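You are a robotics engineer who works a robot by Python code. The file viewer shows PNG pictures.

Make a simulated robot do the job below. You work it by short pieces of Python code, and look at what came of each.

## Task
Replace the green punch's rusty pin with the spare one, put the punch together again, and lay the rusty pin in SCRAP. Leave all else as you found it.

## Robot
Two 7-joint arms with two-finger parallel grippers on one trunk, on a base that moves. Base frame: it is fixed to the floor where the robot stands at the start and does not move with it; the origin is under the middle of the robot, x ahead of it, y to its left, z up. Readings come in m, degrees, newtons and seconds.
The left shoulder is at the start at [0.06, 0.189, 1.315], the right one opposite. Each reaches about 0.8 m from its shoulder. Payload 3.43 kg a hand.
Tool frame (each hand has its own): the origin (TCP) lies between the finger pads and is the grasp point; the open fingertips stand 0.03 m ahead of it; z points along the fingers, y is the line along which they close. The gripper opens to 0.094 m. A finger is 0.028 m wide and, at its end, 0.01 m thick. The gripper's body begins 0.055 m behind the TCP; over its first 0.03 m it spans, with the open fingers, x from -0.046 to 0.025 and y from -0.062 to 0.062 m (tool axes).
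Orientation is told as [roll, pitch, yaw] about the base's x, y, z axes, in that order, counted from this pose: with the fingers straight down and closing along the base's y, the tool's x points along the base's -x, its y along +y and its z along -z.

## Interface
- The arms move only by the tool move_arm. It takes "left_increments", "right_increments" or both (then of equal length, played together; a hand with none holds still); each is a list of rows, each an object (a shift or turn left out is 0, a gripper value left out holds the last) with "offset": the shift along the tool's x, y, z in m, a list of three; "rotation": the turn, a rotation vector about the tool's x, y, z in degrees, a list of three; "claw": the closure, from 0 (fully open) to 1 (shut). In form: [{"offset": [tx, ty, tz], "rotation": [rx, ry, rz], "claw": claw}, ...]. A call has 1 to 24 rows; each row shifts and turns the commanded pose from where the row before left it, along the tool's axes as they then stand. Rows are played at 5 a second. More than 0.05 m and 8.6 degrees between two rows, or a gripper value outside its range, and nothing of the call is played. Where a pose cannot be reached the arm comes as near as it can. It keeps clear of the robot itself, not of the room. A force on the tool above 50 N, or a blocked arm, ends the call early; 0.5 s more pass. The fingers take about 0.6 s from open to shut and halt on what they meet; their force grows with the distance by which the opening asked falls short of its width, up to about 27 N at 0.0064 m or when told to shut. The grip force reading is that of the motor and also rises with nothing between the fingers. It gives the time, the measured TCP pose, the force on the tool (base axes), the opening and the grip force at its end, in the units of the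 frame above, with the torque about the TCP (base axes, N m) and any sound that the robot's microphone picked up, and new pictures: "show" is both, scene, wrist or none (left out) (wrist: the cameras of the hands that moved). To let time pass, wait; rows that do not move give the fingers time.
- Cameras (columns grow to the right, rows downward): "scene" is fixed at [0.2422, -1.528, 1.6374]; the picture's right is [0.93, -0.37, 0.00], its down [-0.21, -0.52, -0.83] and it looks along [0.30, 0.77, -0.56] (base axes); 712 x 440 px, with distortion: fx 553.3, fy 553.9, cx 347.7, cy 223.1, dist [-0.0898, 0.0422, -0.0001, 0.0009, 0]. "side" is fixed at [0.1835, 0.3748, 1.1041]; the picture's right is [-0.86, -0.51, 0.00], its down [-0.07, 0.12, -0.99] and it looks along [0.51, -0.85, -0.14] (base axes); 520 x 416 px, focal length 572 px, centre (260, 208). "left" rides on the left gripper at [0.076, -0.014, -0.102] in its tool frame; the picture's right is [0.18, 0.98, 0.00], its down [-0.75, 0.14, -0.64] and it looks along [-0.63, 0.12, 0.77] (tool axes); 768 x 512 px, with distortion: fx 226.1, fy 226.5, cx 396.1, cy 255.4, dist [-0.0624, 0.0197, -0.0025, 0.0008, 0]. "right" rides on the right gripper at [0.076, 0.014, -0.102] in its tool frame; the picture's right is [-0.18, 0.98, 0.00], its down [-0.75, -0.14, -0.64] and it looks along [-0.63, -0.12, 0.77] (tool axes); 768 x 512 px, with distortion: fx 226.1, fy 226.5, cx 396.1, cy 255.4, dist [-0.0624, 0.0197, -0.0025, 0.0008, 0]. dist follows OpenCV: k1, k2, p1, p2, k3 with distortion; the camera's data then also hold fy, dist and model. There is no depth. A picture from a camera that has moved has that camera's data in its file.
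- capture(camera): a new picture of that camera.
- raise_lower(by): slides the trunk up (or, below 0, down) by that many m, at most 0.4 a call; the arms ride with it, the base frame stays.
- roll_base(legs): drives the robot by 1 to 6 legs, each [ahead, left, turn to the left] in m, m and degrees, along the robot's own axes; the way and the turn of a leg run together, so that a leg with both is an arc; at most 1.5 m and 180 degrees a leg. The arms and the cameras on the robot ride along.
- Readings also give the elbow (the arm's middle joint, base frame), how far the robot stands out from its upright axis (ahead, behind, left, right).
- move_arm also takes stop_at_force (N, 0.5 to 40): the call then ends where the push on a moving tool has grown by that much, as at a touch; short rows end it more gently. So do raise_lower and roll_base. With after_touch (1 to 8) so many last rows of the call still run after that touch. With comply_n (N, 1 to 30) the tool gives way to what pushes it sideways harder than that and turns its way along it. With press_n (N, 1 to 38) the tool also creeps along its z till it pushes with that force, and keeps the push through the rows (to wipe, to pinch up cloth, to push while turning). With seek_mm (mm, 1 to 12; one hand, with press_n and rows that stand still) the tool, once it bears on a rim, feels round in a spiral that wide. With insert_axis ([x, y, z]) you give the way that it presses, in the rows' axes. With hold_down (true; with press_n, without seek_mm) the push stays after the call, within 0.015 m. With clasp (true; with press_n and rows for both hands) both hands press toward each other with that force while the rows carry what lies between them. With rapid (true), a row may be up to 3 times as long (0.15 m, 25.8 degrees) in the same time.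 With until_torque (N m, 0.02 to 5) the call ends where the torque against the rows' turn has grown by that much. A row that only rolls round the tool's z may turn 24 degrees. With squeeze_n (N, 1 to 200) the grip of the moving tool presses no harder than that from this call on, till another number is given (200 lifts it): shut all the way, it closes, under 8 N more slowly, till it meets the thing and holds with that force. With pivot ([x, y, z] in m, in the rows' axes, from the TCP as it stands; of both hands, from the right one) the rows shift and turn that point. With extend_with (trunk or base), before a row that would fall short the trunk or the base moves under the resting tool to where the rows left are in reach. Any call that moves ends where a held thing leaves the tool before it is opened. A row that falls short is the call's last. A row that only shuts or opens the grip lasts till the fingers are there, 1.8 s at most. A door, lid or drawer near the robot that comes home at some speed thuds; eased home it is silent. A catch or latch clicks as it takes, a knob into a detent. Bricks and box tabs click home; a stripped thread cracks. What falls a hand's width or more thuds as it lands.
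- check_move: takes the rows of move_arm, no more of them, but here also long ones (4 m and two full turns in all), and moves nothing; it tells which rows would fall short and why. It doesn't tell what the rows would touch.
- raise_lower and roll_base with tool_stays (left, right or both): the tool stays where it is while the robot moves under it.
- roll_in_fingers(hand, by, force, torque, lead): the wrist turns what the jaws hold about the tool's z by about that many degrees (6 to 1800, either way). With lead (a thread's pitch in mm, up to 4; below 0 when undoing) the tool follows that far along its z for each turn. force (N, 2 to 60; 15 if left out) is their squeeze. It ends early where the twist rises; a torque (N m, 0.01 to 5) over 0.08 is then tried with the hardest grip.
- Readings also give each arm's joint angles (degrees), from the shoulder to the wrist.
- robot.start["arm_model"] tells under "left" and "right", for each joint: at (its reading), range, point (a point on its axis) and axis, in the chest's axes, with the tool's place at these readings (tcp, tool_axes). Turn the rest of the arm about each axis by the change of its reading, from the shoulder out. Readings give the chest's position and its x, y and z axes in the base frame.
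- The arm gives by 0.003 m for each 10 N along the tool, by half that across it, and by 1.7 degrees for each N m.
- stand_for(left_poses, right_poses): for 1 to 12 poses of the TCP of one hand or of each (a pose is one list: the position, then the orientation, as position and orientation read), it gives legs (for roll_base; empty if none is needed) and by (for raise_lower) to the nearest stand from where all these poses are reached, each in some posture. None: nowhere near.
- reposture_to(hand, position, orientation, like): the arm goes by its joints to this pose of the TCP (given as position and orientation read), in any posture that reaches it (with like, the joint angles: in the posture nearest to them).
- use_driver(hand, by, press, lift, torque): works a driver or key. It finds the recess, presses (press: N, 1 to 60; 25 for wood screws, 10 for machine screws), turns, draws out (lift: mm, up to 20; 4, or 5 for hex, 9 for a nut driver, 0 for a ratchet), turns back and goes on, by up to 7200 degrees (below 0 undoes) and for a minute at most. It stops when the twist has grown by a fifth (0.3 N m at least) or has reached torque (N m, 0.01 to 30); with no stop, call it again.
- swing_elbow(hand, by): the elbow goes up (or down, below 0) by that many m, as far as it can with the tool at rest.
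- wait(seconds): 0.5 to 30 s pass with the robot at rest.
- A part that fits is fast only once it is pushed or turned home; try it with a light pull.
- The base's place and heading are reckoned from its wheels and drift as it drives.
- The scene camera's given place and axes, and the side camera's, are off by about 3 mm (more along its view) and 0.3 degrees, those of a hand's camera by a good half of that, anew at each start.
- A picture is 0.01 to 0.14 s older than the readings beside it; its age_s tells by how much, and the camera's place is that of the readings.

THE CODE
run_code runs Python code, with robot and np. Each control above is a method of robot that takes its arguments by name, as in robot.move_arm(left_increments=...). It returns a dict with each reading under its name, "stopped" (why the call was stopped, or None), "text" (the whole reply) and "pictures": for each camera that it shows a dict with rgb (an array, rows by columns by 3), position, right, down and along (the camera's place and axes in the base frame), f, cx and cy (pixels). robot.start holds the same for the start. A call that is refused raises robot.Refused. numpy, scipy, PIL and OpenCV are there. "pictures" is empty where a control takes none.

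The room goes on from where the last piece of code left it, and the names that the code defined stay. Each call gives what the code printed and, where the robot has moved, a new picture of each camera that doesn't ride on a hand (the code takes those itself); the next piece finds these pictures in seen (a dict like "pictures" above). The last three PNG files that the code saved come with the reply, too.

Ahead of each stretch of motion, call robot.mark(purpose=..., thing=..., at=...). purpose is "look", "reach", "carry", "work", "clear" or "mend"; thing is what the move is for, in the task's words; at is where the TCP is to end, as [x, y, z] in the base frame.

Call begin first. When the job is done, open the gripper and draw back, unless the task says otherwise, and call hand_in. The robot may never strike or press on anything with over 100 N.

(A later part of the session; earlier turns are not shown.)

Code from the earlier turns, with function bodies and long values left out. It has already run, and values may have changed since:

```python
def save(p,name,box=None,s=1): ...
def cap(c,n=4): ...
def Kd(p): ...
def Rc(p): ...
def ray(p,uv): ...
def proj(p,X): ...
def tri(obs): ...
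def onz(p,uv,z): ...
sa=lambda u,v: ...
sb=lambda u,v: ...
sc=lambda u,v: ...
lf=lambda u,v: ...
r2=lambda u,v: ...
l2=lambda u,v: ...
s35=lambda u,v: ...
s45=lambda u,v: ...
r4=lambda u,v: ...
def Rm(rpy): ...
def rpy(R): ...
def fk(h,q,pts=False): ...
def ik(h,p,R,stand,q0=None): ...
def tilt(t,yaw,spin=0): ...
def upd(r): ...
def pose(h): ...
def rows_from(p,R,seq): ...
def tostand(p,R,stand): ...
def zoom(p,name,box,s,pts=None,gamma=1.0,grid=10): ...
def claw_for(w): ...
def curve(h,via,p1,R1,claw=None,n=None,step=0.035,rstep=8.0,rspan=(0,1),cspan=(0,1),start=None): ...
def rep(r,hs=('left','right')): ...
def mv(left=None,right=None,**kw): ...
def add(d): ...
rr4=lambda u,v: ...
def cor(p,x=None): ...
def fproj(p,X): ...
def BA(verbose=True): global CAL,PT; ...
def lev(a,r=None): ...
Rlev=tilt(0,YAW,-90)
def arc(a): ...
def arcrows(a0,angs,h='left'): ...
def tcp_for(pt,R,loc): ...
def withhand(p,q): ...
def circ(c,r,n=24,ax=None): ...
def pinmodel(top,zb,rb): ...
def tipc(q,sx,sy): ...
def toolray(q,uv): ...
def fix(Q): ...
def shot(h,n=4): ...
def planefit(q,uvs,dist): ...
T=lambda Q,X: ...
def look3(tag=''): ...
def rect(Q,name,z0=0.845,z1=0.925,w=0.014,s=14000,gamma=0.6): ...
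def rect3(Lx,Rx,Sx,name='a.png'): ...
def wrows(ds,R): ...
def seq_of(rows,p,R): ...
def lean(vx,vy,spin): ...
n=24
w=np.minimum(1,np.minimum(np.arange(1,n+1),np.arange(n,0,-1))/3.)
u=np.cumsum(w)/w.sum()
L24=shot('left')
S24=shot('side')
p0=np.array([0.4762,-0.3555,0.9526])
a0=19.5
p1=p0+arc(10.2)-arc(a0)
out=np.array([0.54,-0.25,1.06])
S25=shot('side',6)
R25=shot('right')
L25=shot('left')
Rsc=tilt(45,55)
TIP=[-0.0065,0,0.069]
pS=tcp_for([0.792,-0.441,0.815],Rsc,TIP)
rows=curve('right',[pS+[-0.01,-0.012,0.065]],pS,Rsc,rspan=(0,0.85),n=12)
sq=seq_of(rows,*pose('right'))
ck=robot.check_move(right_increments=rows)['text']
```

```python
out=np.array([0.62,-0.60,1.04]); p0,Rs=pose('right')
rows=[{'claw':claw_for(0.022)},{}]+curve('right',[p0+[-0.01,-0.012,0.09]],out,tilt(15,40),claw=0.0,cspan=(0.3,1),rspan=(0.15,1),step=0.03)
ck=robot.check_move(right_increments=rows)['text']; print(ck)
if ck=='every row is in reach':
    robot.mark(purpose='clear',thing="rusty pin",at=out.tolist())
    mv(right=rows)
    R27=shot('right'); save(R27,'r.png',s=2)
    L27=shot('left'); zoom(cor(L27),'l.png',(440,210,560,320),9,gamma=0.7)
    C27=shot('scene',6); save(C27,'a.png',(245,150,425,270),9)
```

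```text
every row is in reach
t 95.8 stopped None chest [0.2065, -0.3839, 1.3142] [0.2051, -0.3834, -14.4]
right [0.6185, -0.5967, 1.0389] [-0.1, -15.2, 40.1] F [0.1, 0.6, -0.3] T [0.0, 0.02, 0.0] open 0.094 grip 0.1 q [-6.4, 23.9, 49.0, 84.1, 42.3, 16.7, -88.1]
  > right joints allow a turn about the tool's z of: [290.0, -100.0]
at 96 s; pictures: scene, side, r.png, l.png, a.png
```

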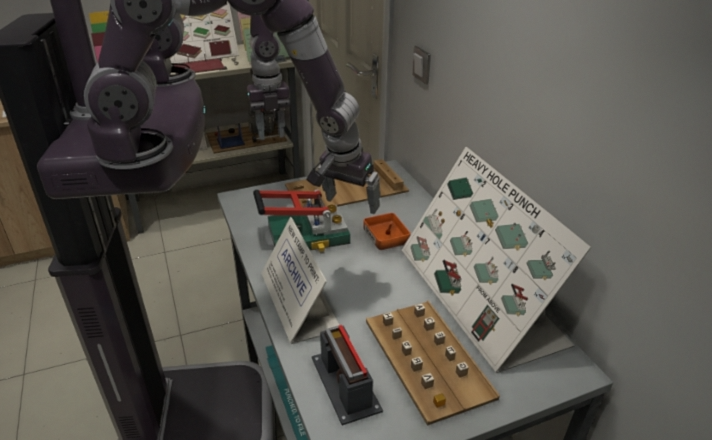

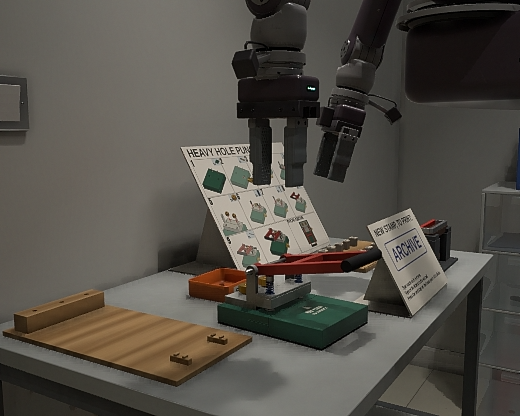

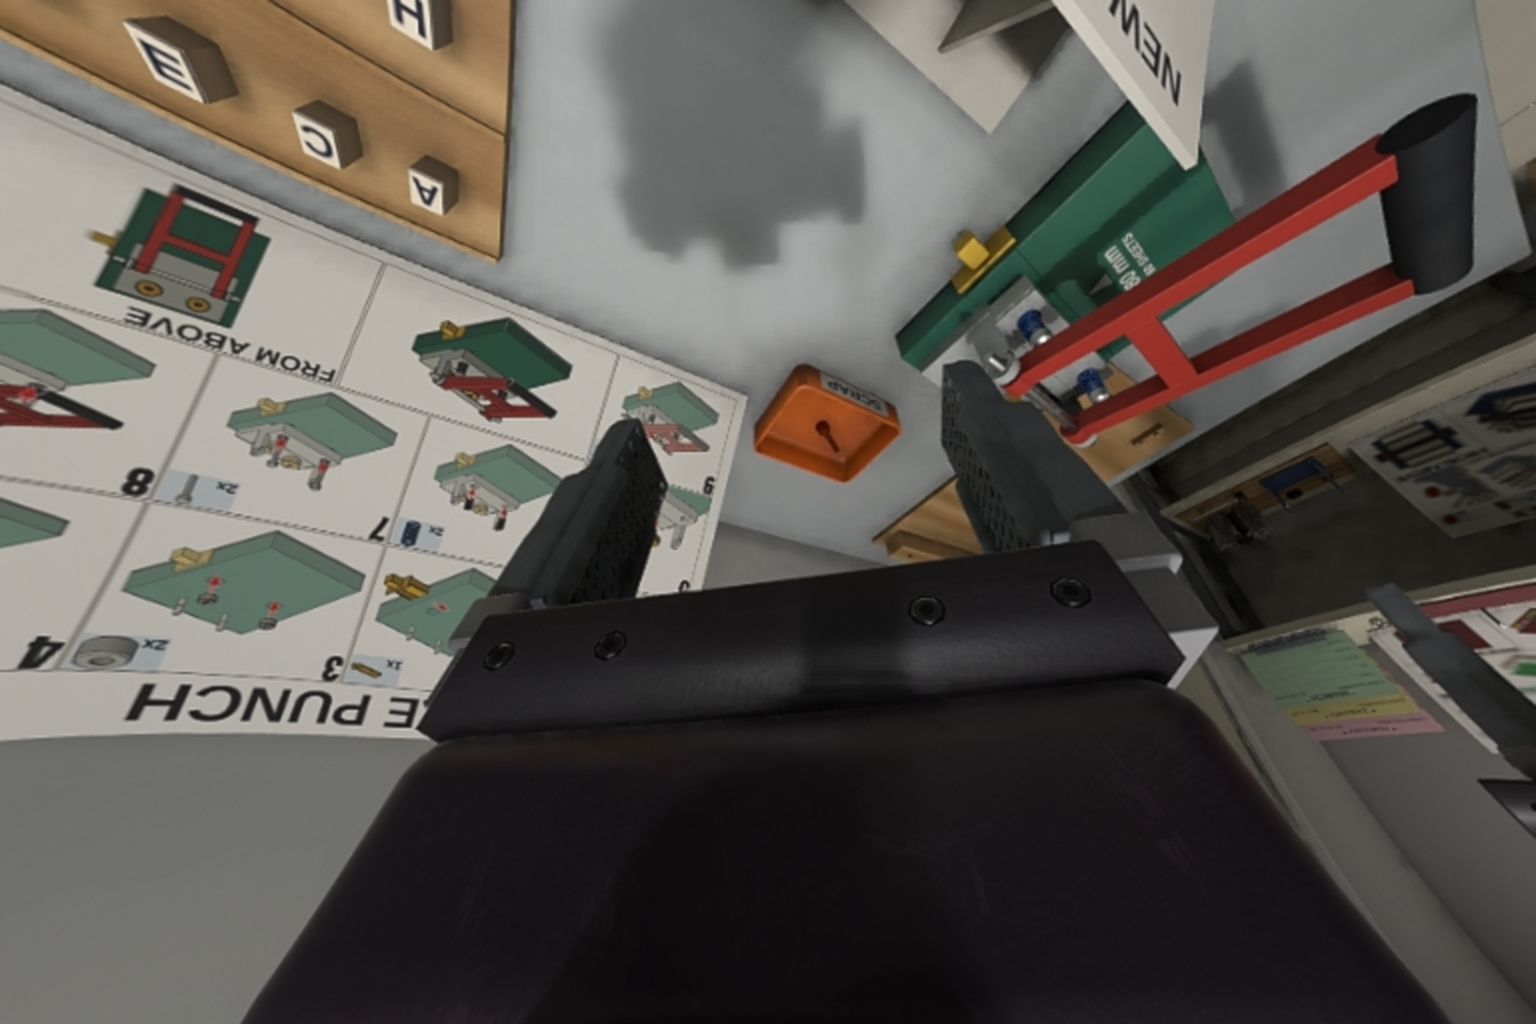

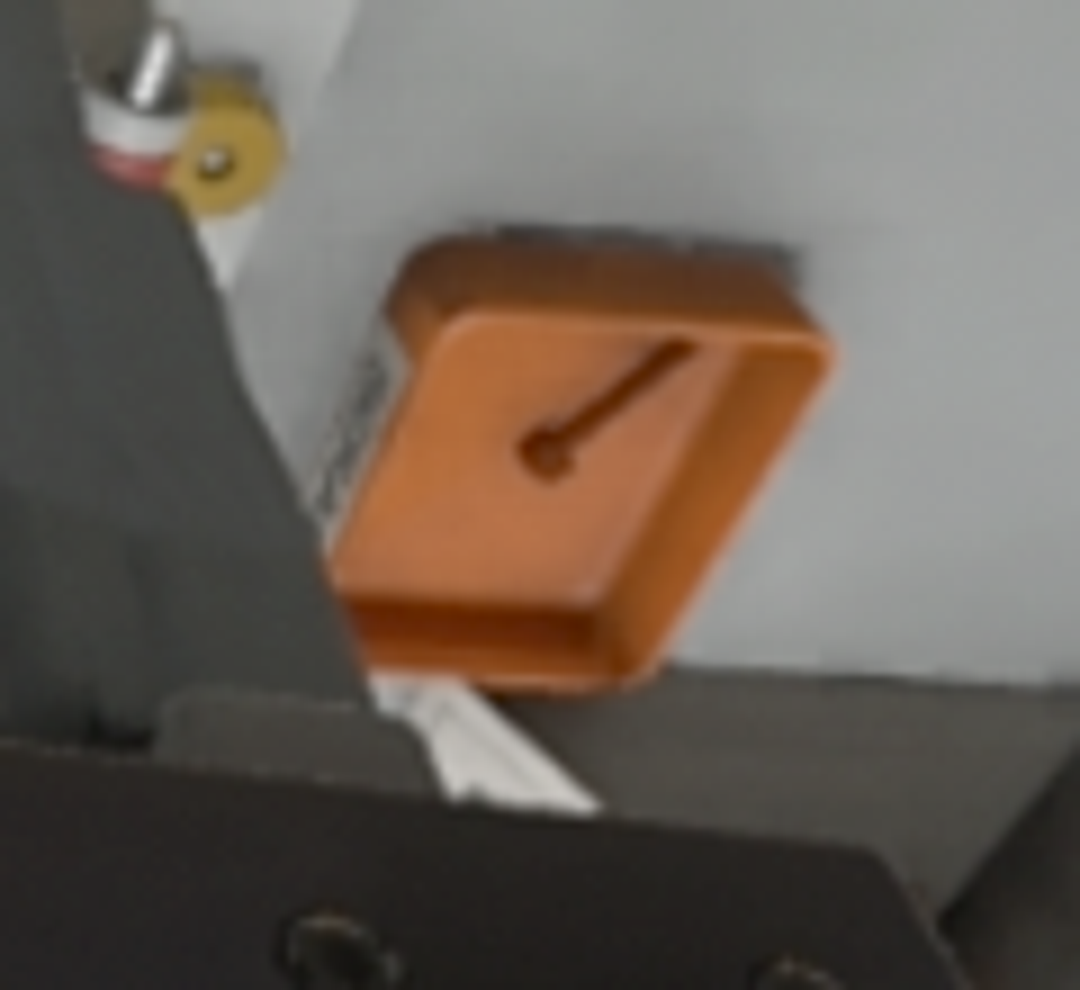

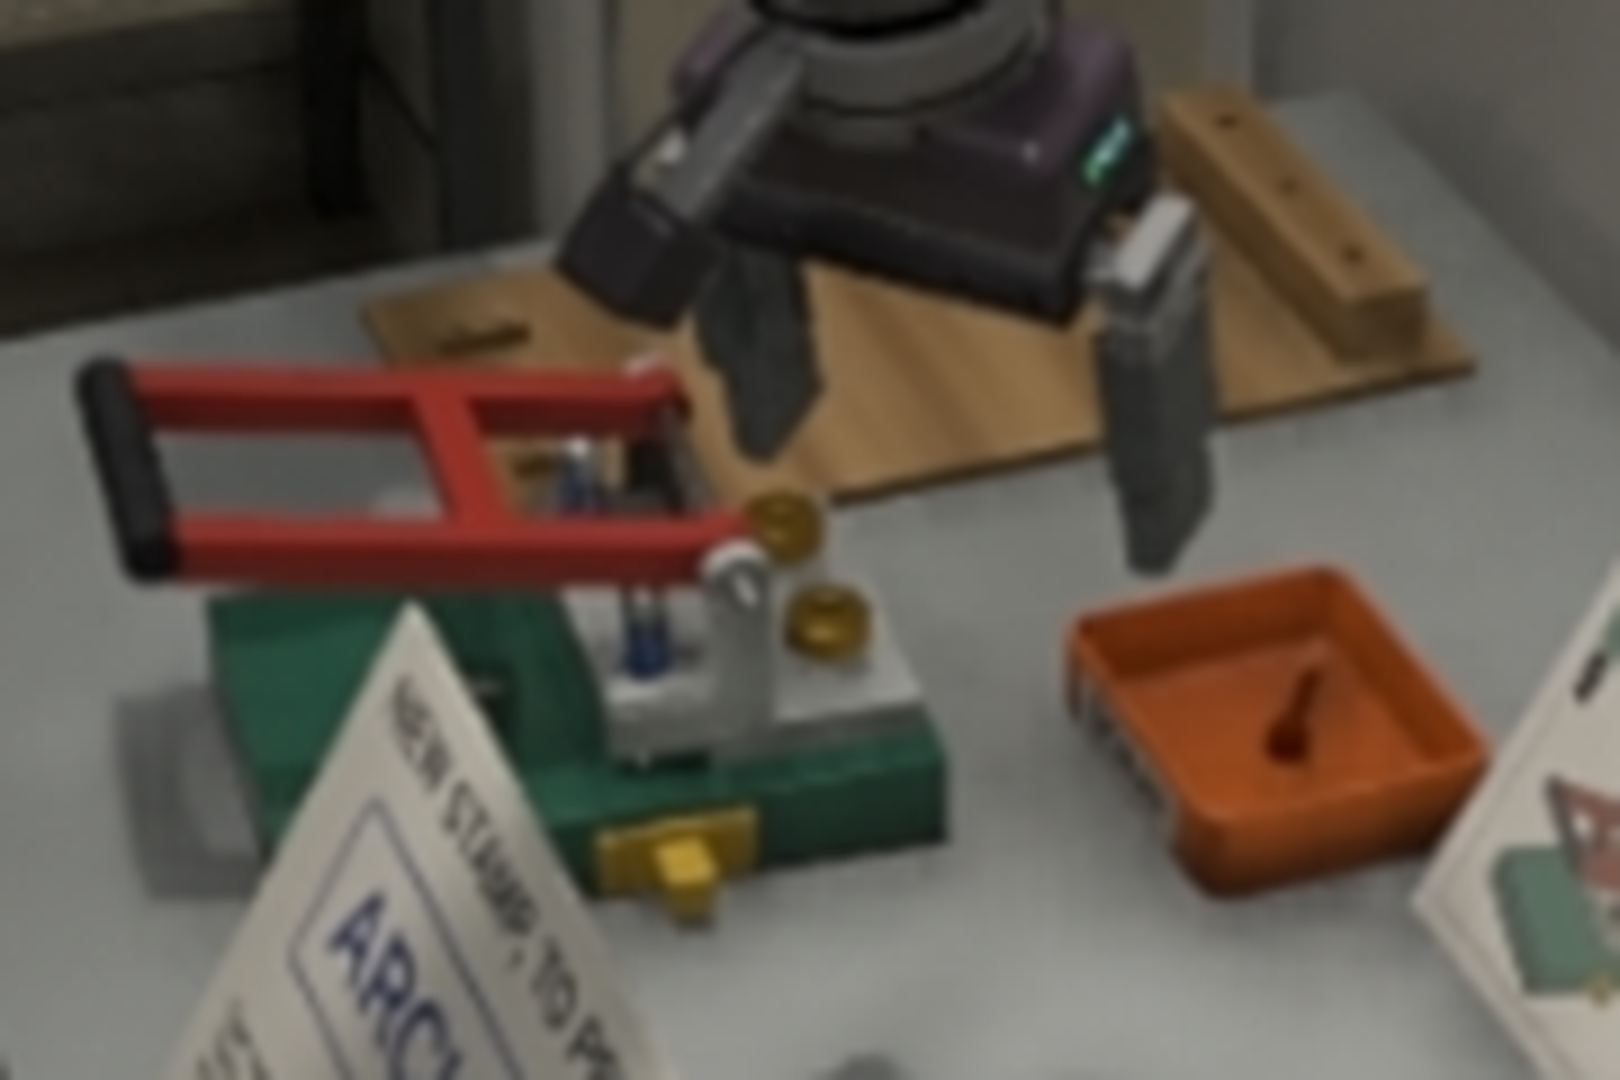

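Request:
hand_in()

```text
Handed in.
```

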